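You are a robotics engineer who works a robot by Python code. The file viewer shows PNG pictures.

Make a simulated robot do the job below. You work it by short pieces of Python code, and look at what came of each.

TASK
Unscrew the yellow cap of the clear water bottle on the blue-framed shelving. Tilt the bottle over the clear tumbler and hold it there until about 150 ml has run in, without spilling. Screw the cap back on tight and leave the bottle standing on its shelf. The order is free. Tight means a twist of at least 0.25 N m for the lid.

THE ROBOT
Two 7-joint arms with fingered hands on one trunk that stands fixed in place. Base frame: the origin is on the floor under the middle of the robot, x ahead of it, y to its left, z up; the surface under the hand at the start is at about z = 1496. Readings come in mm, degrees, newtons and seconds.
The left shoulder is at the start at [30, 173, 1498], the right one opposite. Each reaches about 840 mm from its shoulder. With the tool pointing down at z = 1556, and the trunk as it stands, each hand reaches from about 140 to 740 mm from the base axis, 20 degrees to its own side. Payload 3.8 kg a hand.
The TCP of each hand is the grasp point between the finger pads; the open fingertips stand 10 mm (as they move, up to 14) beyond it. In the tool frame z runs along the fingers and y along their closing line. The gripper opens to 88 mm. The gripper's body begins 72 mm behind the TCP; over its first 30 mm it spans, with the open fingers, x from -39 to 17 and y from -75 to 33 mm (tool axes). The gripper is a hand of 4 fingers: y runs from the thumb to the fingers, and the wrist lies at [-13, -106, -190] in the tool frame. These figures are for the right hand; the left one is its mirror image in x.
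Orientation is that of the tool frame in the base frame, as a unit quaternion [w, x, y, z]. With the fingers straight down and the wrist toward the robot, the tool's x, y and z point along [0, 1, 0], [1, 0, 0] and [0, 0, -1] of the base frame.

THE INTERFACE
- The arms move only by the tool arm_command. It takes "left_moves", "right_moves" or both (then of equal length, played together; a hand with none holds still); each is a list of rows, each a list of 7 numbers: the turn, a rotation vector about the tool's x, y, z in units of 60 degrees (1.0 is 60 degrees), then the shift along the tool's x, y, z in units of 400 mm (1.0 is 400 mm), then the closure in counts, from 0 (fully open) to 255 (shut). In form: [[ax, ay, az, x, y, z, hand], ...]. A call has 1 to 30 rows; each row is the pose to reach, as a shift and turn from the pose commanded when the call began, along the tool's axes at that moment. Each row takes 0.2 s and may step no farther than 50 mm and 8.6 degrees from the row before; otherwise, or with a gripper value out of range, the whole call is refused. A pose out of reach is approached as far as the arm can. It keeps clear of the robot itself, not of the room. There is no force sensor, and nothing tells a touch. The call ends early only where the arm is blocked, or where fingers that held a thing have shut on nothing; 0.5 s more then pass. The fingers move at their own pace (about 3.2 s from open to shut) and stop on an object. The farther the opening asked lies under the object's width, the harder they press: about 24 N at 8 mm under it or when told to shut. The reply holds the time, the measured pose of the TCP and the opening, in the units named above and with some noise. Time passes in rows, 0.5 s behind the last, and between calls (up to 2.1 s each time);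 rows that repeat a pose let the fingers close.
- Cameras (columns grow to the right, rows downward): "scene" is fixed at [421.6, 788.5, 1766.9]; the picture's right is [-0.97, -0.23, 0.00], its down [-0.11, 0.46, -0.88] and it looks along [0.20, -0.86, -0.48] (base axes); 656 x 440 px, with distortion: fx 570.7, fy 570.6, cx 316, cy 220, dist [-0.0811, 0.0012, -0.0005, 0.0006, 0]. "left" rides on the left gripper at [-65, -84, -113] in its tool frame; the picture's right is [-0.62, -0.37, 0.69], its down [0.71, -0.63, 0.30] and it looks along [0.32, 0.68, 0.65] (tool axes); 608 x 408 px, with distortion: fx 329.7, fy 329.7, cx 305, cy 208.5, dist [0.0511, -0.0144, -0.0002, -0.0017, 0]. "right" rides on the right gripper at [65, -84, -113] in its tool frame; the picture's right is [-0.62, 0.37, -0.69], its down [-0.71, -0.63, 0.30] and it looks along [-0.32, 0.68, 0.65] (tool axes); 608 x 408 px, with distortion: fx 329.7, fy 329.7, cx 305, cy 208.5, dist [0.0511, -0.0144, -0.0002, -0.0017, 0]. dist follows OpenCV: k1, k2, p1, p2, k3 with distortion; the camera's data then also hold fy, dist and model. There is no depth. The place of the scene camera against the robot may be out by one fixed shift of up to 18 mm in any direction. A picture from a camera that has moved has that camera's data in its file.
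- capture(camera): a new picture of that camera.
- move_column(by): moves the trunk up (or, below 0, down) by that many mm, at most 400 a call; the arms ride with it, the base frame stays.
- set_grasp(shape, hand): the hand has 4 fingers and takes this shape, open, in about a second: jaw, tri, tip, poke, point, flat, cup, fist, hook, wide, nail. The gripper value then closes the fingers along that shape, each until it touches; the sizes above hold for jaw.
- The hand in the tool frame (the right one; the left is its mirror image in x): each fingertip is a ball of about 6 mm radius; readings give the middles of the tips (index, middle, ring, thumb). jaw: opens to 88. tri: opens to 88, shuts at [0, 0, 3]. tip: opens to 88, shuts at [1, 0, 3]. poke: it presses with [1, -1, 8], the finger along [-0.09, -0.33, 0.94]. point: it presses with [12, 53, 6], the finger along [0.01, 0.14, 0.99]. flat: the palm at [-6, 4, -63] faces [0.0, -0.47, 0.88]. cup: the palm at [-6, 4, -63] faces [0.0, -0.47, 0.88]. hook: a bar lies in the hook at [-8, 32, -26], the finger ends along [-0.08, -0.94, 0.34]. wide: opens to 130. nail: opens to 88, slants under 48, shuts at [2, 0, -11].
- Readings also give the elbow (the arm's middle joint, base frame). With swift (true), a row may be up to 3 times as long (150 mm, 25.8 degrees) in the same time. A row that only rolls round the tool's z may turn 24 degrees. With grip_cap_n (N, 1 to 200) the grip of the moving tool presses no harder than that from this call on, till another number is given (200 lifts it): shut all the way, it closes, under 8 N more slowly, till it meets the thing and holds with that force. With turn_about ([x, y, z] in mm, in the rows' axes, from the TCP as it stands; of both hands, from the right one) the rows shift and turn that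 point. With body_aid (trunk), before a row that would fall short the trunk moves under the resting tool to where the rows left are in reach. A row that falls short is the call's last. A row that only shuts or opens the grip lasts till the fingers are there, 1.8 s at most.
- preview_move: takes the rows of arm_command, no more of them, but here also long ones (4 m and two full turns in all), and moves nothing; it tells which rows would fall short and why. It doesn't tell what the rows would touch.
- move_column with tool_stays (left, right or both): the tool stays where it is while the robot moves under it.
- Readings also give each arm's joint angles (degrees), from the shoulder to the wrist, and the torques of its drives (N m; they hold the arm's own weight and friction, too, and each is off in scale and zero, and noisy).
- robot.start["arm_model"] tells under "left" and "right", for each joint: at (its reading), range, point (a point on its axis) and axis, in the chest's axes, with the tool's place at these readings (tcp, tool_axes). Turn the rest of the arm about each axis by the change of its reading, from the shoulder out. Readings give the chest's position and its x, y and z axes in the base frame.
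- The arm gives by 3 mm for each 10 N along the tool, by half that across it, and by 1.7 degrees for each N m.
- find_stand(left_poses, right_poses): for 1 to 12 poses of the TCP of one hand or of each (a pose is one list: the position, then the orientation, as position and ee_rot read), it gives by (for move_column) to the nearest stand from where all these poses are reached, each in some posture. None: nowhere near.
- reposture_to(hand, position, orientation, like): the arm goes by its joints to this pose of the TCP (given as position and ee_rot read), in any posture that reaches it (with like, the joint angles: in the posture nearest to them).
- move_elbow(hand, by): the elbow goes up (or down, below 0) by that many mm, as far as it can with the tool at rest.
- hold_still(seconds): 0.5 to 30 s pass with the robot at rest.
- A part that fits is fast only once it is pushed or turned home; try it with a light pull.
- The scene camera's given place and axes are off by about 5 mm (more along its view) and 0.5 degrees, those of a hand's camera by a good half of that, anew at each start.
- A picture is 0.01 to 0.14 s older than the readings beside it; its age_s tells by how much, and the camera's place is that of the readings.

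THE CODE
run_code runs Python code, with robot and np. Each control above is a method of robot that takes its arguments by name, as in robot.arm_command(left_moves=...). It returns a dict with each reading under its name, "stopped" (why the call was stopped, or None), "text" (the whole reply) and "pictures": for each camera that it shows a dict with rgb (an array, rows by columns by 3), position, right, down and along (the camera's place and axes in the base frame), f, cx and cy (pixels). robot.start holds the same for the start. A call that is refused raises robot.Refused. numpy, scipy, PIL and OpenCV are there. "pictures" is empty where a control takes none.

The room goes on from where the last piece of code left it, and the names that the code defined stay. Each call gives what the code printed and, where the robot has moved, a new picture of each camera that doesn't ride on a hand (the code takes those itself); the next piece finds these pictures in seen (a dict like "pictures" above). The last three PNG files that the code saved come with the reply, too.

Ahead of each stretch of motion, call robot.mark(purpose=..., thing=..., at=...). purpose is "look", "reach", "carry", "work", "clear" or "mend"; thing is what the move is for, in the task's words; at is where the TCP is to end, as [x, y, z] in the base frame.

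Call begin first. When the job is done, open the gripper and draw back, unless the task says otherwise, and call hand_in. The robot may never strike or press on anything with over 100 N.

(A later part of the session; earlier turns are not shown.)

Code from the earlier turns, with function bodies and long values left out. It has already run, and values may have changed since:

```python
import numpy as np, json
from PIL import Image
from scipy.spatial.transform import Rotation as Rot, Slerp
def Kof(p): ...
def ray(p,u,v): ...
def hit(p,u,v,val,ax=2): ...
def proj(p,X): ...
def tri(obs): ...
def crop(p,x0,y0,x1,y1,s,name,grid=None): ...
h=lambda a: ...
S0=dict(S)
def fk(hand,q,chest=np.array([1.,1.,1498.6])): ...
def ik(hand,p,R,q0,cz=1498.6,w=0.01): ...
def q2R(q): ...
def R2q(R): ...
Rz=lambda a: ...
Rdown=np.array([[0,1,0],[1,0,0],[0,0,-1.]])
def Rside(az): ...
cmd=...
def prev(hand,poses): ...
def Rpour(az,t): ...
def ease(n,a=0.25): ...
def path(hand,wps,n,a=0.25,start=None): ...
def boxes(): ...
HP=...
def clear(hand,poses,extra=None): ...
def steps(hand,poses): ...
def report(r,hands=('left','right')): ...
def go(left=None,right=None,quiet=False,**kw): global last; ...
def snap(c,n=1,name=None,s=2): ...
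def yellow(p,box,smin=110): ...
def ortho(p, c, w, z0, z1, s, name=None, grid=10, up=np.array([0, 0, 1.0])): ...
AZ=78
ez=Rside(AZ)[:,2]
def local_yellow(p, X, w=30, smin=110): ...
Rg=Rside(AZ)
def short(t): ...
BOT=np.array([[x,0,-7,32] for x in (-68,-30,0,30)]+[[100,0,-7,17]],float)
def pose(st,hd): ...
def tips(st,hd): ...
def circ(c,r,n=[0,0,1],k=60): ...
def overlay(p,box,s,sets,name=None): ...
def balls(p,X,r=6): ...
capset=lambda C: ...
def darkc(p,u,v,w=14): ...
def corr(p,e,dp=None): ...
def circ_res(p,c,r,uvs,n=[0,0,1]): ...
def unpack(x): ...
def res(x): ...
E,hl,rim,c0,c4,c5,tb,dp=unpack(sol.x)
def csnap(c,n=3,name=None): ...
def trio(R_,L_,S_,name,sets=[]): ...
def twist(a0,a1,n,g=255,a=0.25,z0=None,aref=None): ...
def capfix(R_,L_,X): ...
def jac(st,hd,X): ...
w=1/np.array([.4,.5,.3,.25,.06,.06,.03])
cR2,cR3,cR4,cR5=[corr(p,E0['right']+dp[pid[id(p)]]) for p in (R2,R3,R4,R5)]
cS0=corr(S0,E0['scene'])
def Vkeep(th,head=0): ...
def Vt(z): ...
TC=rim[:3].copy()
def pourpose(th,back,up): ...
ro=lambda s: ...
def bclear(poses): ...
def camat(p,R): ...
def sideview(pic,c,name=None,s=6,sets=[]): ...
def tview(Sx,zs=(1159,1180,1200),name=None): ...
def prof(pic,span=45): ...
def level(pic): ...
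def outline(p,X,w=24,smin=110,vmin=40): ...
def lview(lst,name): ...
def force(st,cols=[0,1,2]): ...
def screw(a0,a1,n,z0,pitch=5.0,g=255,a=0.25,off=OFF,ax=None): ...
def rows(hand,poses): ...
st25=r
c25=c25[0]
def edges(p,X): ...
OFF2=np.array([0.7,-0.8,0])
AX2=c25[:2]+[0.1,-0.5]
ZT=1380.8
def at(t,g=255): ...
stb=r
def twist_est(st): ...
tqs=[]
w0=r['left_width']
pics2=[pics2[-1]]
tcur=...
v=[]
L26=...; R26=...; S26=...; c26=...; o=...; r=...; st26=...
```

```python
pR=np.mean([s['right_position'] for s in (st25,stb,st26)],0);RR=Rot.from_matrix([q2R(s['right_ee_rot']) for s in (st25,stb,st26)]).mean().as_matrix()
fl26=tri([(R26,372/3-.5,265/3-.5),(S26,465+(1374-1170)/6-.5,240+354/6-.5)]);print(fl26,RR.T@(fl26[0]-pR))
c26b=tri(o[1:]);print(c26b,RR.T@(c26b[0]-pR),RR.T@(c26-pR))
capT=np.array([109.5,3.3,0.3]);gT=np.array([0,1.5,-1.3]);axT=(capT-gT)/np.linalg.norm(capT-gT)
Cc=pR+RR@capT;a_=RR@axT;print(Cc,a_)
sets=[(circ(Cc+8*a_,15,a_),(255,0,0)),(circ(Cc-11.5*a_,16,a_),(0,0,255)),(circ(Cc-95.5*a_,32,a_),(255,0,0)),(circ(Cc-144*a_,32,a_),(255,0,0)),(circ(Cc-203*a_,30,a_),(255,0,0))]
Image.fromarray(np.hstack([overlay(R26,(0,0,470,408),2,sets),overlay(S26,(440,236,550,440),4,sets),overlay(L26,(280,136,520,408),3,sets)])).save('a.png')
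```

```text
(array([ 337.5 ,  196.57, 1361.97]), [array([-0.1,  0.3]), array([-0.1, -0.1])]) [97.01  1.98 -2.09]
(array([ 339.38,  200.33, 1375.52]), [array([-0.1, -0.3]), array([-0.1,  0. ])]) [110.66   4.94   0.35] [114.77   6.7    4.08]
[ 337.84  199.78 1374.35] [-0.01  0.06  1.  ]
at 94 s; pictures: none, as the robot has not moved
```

View /workdir/runs/start0/a.png

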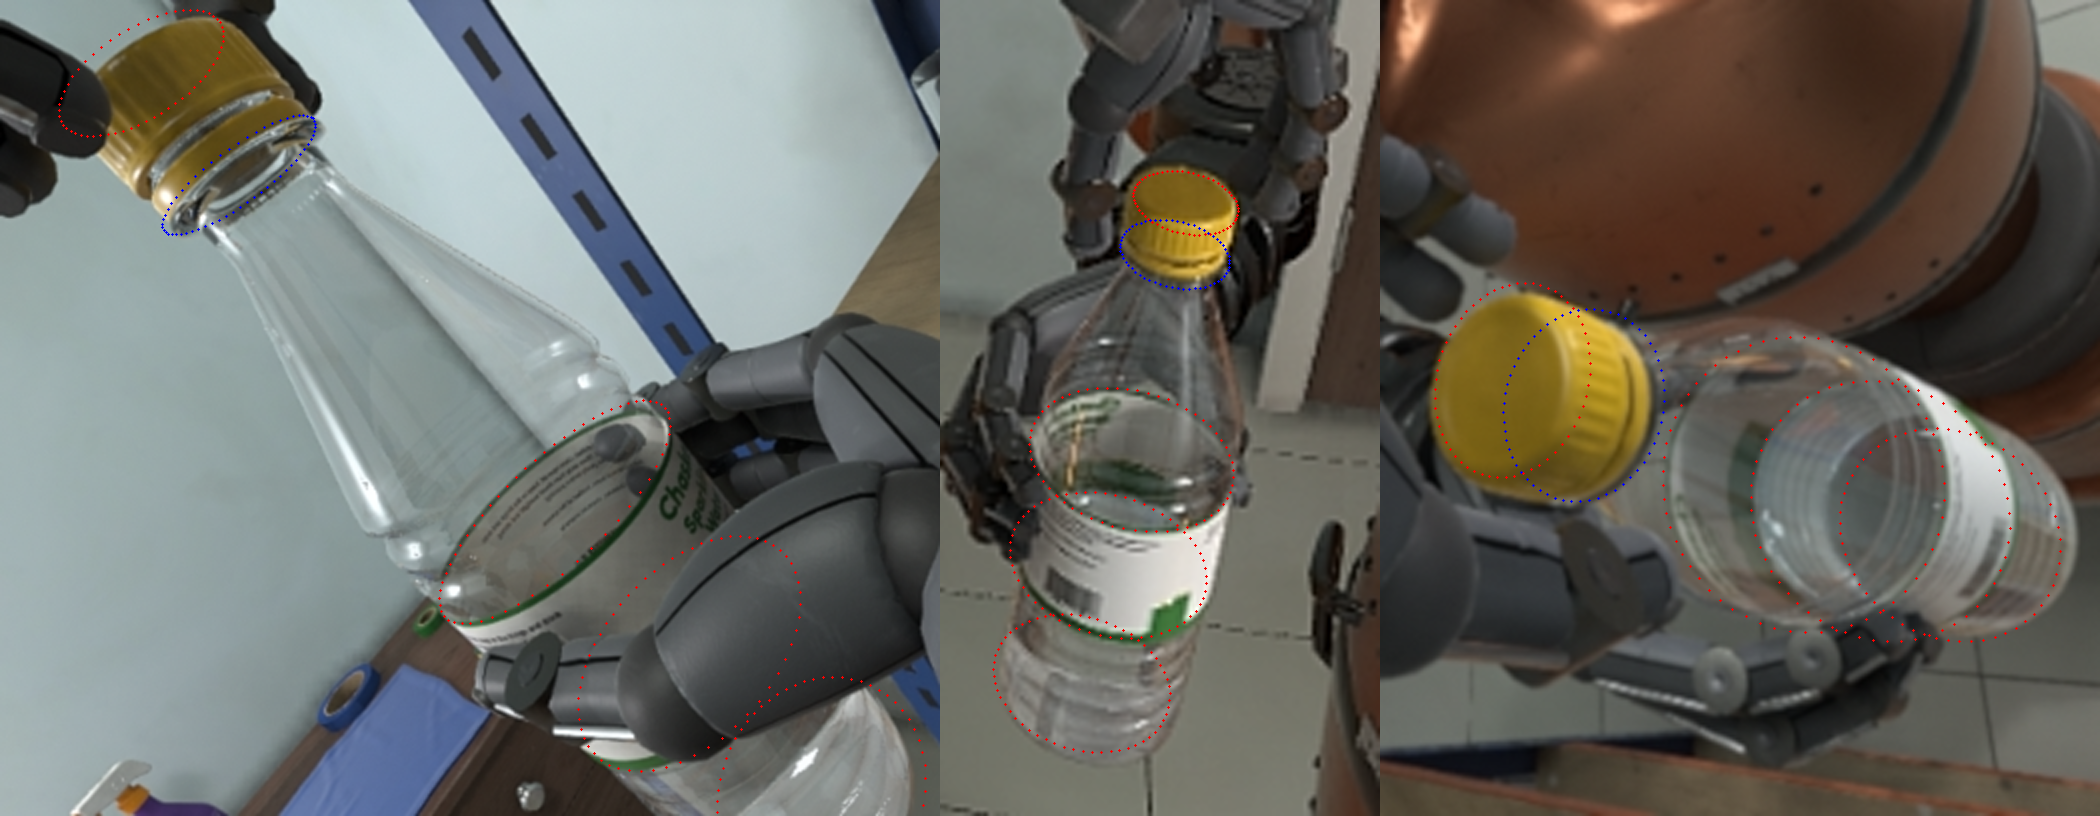

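```python
cmd['right']=[pR+[0,0.4,0.5],RR,255]
axT=RR.T@np.array([0.02,0.032,1]);axT/=np.linalg.norm(axT);capT=np.array([110,4.3,-0.5]);print(axT)
Rp=Rot.from_rotvec(np.cross(Rg@axT,[0,0,1])).as_matrix()@Rg
PL=np.array([591,281,1354.4])-Rp@capT;print(PL)
def Rmid(az): return Rz(az-AZ)@Rp
wp=[([470,182,1268],Rmid(93),255),([562,205,1268],Rmid(83),255),(PL+[-1,-5,17],Rp,255),(PL+[0,0,4],Rp,255)]
pr=[tuple(cmd['right'])]*2+path('right',wp,18,a=0.33)
pL=cmd['left'][0].copy()
pl=[(pL+[0,0,8],cmd['left'][1],100),(pL+[0,0,21],cmd['left'][1],85),(pL+[0,1,33],cmd['left'][1],70)]
pl+=path('left',[(np.array([335,330,1440]),Rz(-60)@Rdown,0)],14,a=0.2,start=pl[-1]);pl+=[pl[-1]]*3
print(steps('right',pr),clear('right',pr[:-5],BOT),steps('left',pl),clear('left',pl),np.min(bclear(pr),0))
t=robot.preview_move(left_moves=rows('left',pl),right_moves=rows('right',pr))['text'];print(short(t))
if 'every row' in t:
    robot.mark(purpose='carry',thing='clear water bottle',at=PL.tolist())
    r=go(left=pl,right=pr); st27=r; print(r['right_fingertips'])
    R27=csnap('right',3,'r.png');S27=csnap('scene',4)
    c27=tri([(R27,*local_yellow(R27,np.array([591,281,1358.]))),(S27,*yellow(S27,(250,295,293,335),170))]);print(c27,edges(R27,c27[0]))
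    Image.fromarray(np.hstack([ortho(a,[c[0],c[1],0],45,1135,1375,4) for a,c in ((R27,c27[0]),(S27,c27[0]),(cR4,c4),(cS0,c0))])).save('a.png')
```

```text
[ 1.    0.04 -0.02]
[ 590.37  278.97 1244.34]
(np.float64(28.9), np.float64(2.9)) {'low': (20, 14, 14), 'post': (39, 14, 3)} (np.float64(13.0), np.float64(7.7)) {'top': (40, 0, 12), 'beam': (43, 0, 12), 'lbeam': (54, 0, 12), 'post': (47, 0, 12)} [77  2 48]
every row is in reach left
t 97.9 stopped None chest [1.3, -0.5, 1327.4]
left [334.2, 331.0, 1440.3] err [-0.8  1.   0.3] [-0.22 -0.06  0.27] w 86.0 
   q [-12.9, -8.3, -35.1, 94.5, 14.0, 80.5, -86.3] elbow [16.4, 308.0, 1623.8] 
   tau [-1.27, -2.49, 2.88, -4.94, 0.49, -0.02, 0.07]
right [592.0, 276.5, 1249.6] err [ 1.63 -2.47  1.26] [-0.02 -0.09 -0.63] w 45.9 
   q [10.2, 101.8, 71.2, 82.2, -15.6, -36.2, -1.6] elbow [345.2, -163.9, 1245.1] 
   tau [-7.35, -16.44, 10.27, 1.76, -0.82, 0.01, 0.22]
[[3.8, 34.9, 3.1], [-9.8, 34.2, 4.3], [-23.7, 34.3, 0.6], [0.9, -31.5, 3.4]]
(array([ 592.36,  276.14, 1359.28]), [array([0.5, 2.1]), array([-0. , -0.5])]) (np.float64(30.7), array([11.61, -1.77, -3.94, -8.13]), 'cap mid - ring mid', np.float64(10.96), 'gap', np.float64(2.17))
at 98 s; pictures: scene, r.png, a.png
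```

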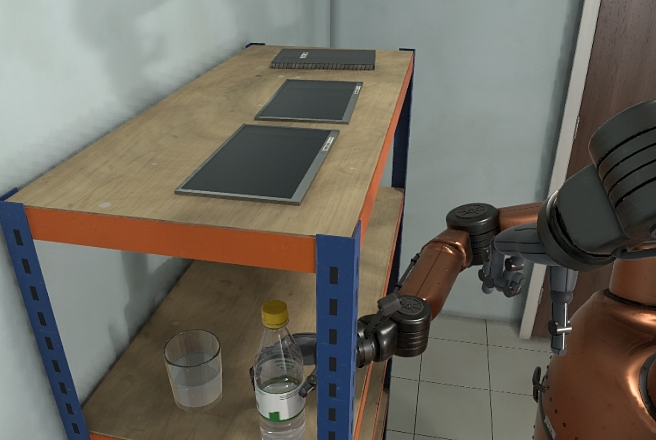

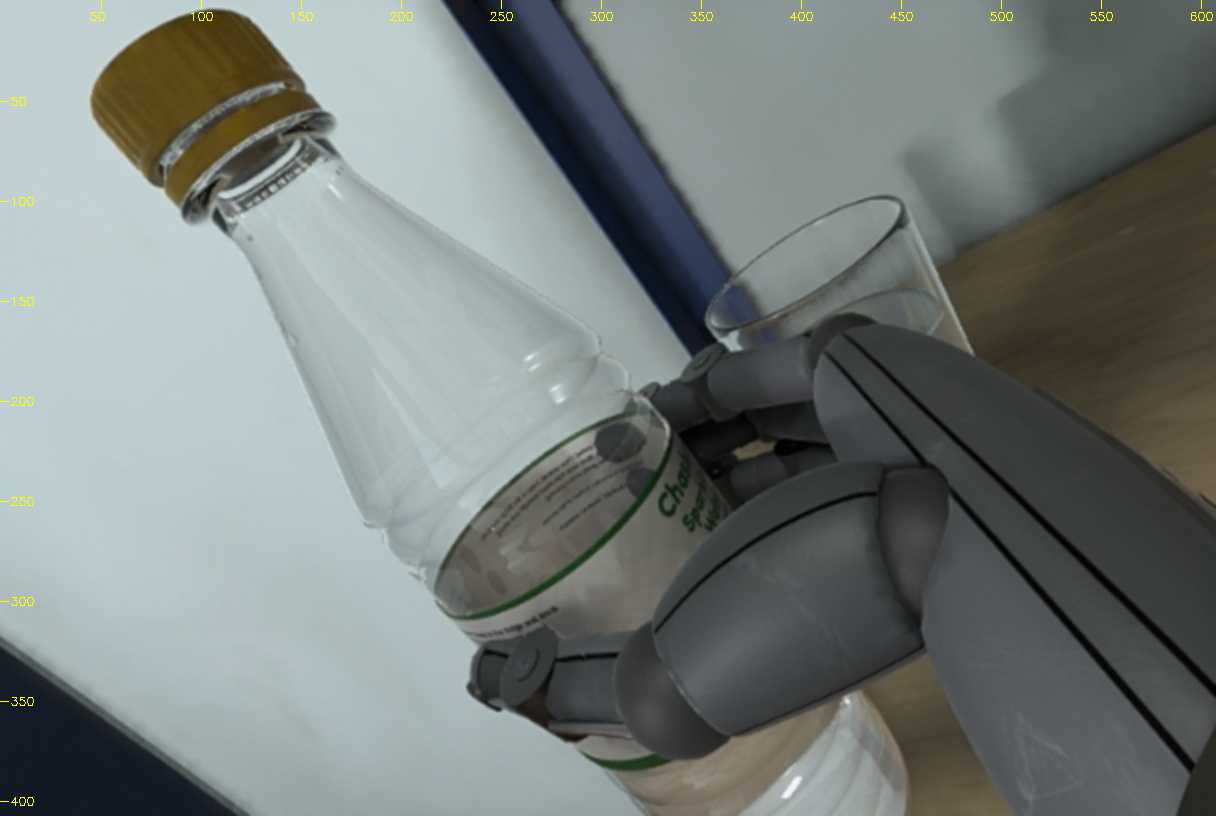

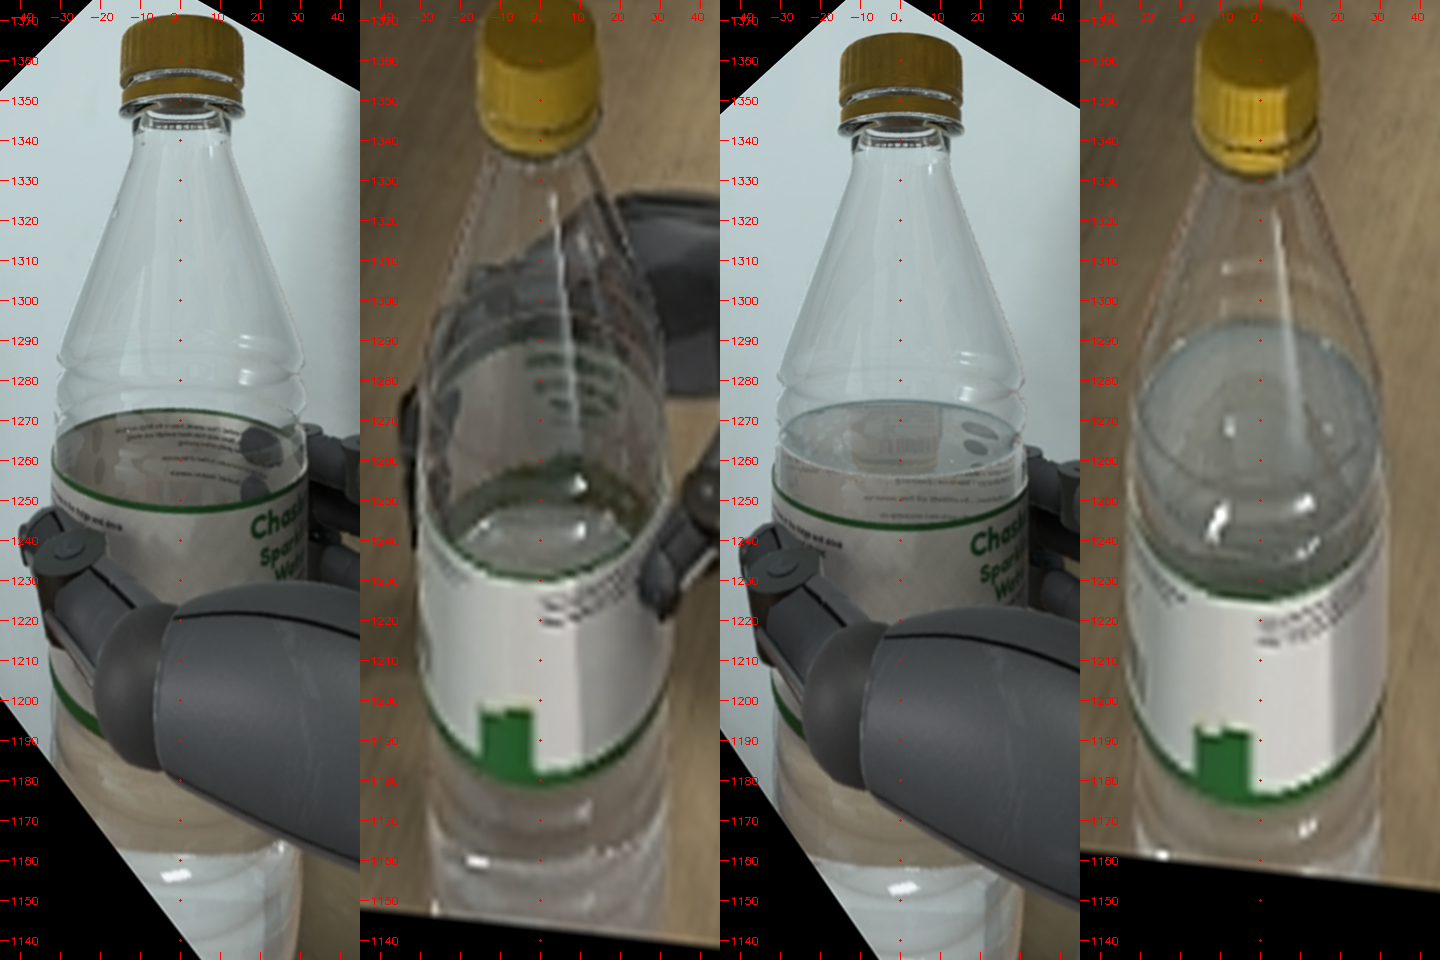

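```python
p=cmd['right'][0].copy()
r=go(right=[(p+[0,0,-d],Rp,255) for d in (2.2,4.3,5.6)]); st28=r
dt=np.array(r['right_joint torques'])-np.array(st27['right_joint torques']);J=jac(r,'right',np.array([592,276,1147.]))
F=-np.linalg.lstsq((J*w[:,None])[:,:3],dt*w,rcond=None)[0];print('force from shelf',F)
if F[2]>1.2:
    robot.mark(purpose='clear',thing='clear water bottle',at=[410,90,1262])
    r=go(right=[(cmd['right'][0],Rp,0)]); print(r['right_fingertips'])
R28=csnap('right',3,'r.png');S28=csnap('scene',4);crop(S28,220,280,380,440,6,'a.png',10)
```

```text
t 99.0 stopped None chest [0.6, 0.4, 1328.4]
right [592.9, 278.9, 1245.4] err [ 2.53 -0.07  2.66] [-0.1  -0.25 -0.58] w 45.9 
   q [10.2, 102.6, 71.3, 81.6, -16.9, -35.9, -1.2] elbow [341.5, -164.5, 1245.6] 
   tau [-5.63, -12.67, 5.95, 0.68, -0.14, 0.05, 0.1]
force from shelf [-1.87 -2.49  8.37]
t 100.4 stopped None chest [1.0, 0.6, 1328.4]
right [592.5, 277.0, 1243.0] err [ 2.13 -1.97  0.26] [-0.06  0.09 -0.7 ] w 82.0 
   q [10.2, 102.7, 71.2, 81.5, -16.8, -35.9, -1.1] elbow [344.2, -164.6, 1243.3] 
   tau [-6.39, -16.12, 8.53, 1.59, -0.56, 0.0, 0.13]
[[5.3, 49.1, 2.1], [-10.3, 49.9, 3.4], [-22.3, 50.8, -0.1], [-0.3, -50.9, 0.9]]
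at 102 s; pictures: scene, r.png, a.png
```

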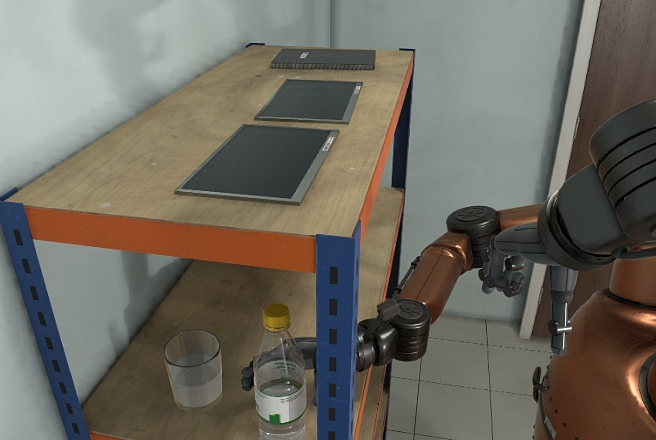

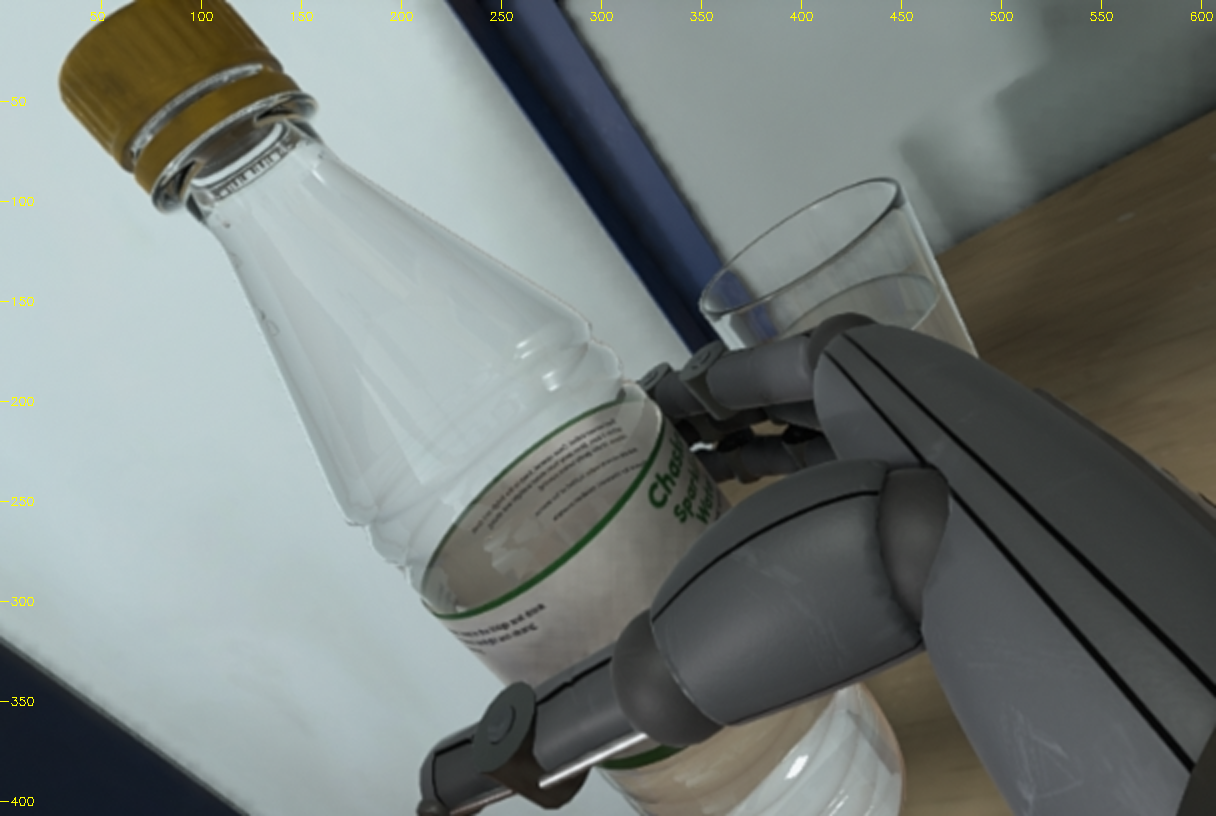

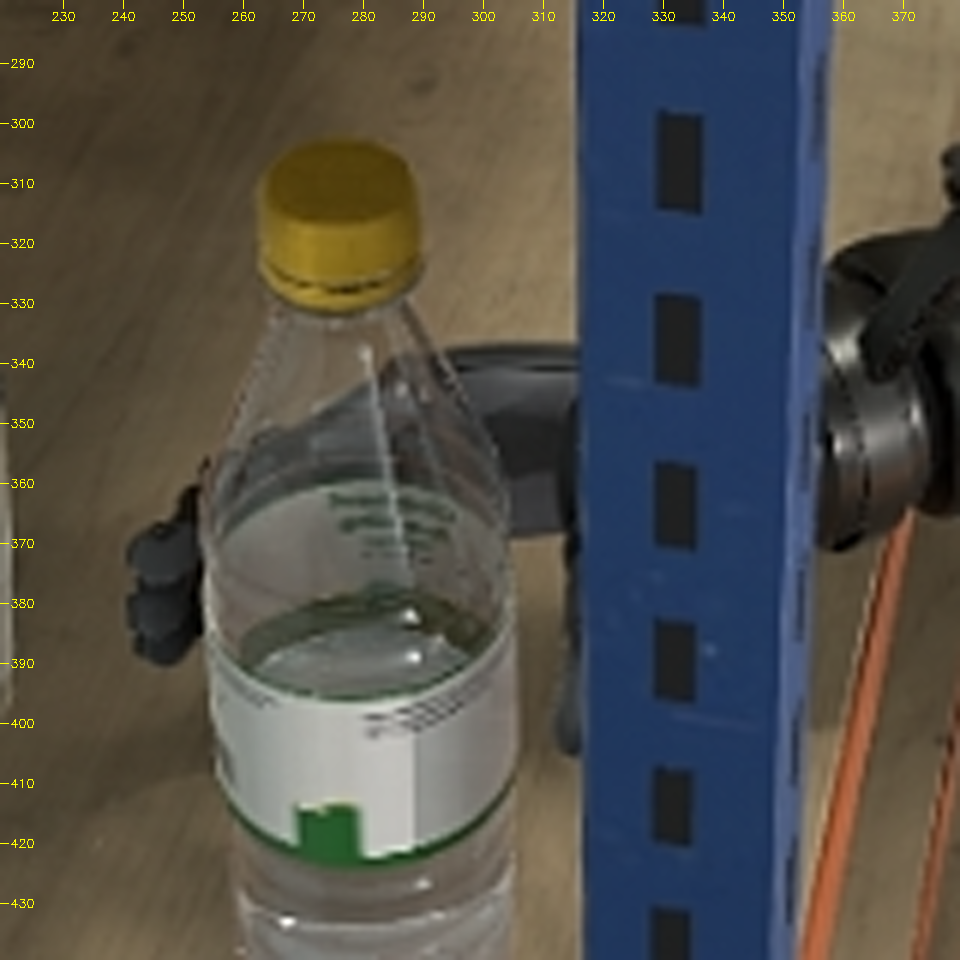

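```python
p=cmd['right'][0].copy()
pr=path('right',[(p-45*ez+[0,0,2],Rp,0),(p-85*ez+[-4,0,5],Rp,0),([500,125,1255],Rmid(82),0),([410,90,1262],Rmid(90),0)],14,a=0.3)
print(steps('right',pr),clear('right',pr),short(prev('right',pr)))
print('least gap to bottle',[round((np.linalg.norm((HP[:,:3]@R.T+q)[:,:2]-[589,279],axis=1)-HP[:,3]-32)[:4].min()) for q,R,g in pr])
r=go(right=pr)
R29=csnap('right',4,'r.png');S29=csnap('scene',8)
c29=tri([(R29,*local_yellow(R29,np.array([591,277,1354.]))),(S29,*yellow(S29,(250,297,293,335),170))]);print('cap',c29,'start',c0)
print('level',level(S29)[0],'ml',Vt(level(S29)[0]+1))
Image.fromarray(np.hstack([overlay(a,(130,280,320,440),4,[]) for a in (S0,S29)])).save('a.png')
Image.fromarray(np.hstack([ortho(R29,[*c29[0][:2],0],45,1130,1375,4),ortho(R29,[*TC[:2],0],55,1130,1375,4)])).save('b.png')
```

```text
(np.float64(30.5), np.float64(2.1)) {'low': (35, 0, 12), 'post': (-2, 0, 3)} every row is in reach right
least gap to bottle [10, 11, 18, 34, 56, 76, 96, 116, 134, 152, 168, 179, 185, 187]
t 106.7 stopped None chest [0.9, 0.1, 1330.0]
right [408.6, 90.6, 1261.8] err [-1.4  0.6 -0.2] [-0.17 -0.11 -0.75] w 81.7 
   q [51.7, 86.8, 65.8, 137.5, -15.2, -35.6, -5.1] elbow [255.2, -393.7, 1252.5] 
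   tau [-5.0, -9.75, 7.47, 2.14, -0.59, -0.06, 0.09]
cap (array([ 590.15,  277.21, 1354.01]), [array([-0. , -0.8]), array([0.2, 0.7])]) start [ 589.09  287.94 1354.35]
level 1199.0 ml 149.8447002909405
at 108 s; pictures: scene, r.png, a.png, b.png
```

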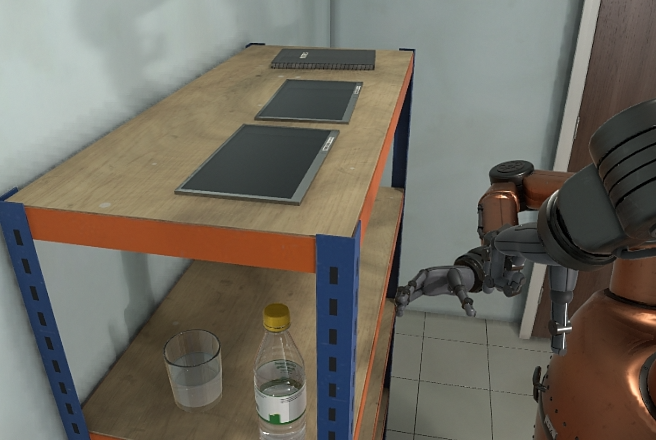

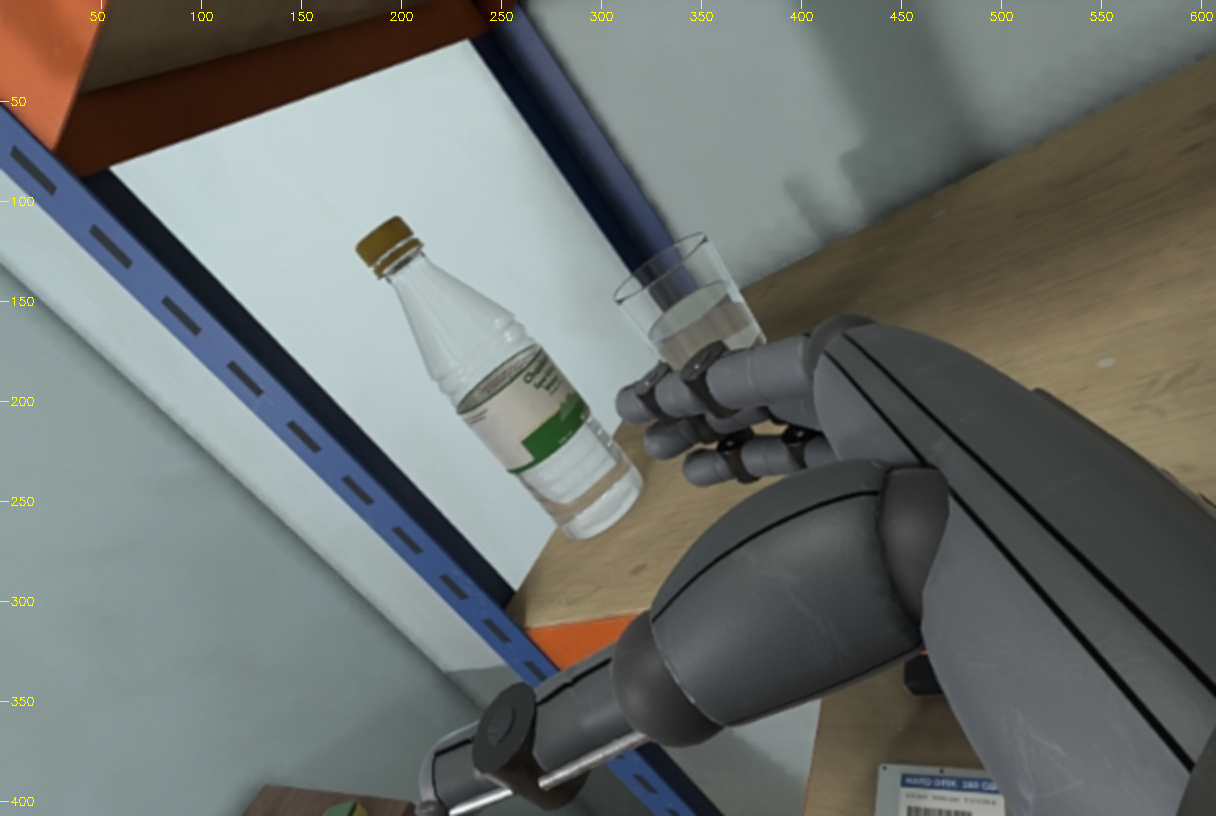

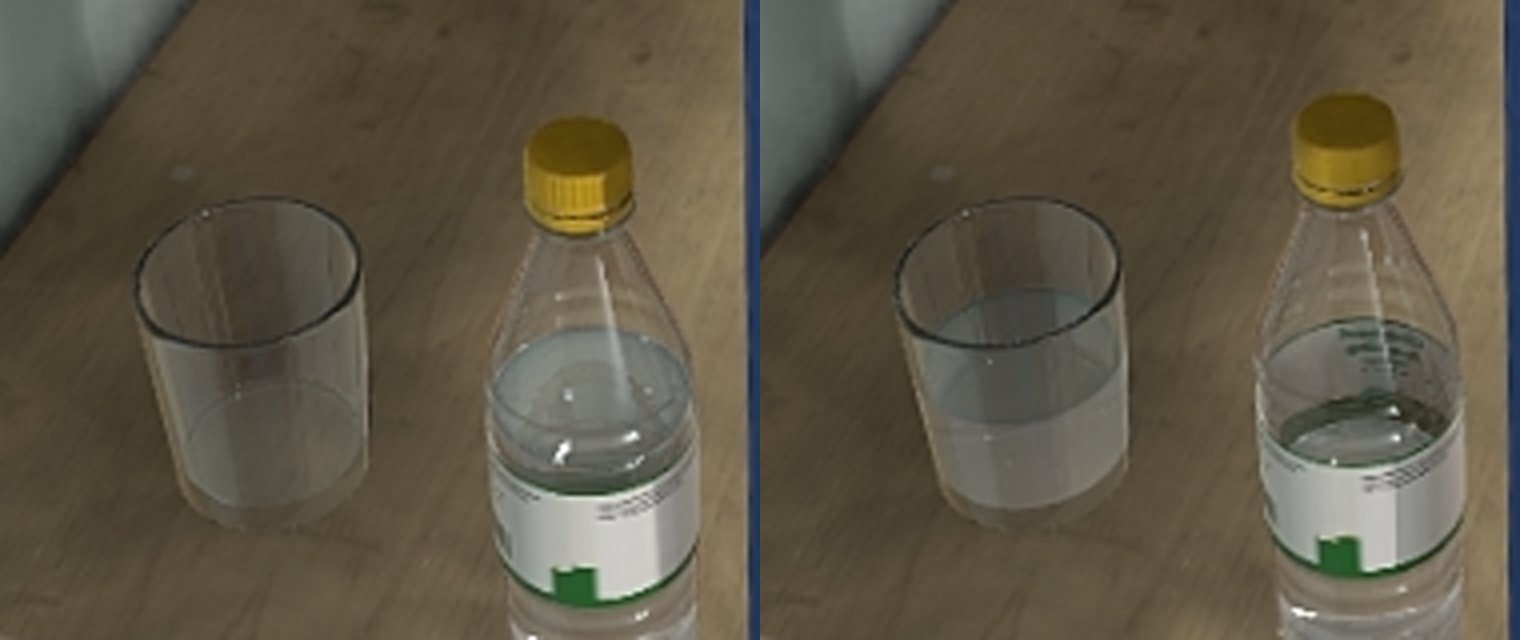

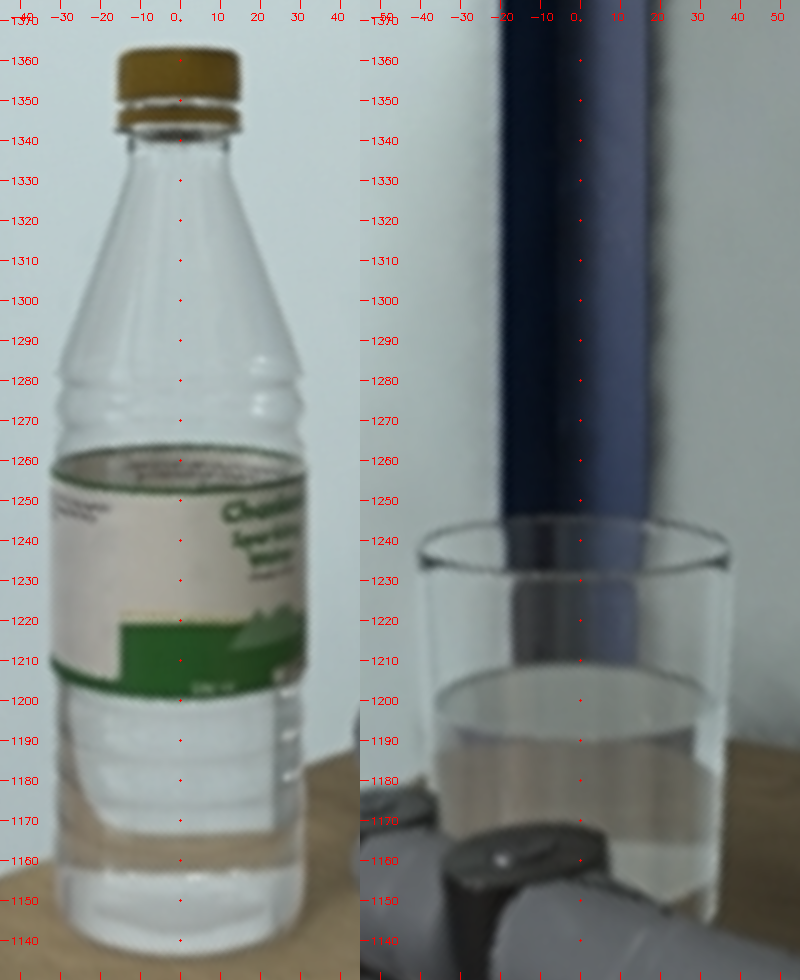

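Request:
hand_in()

```text
Handed in.
```

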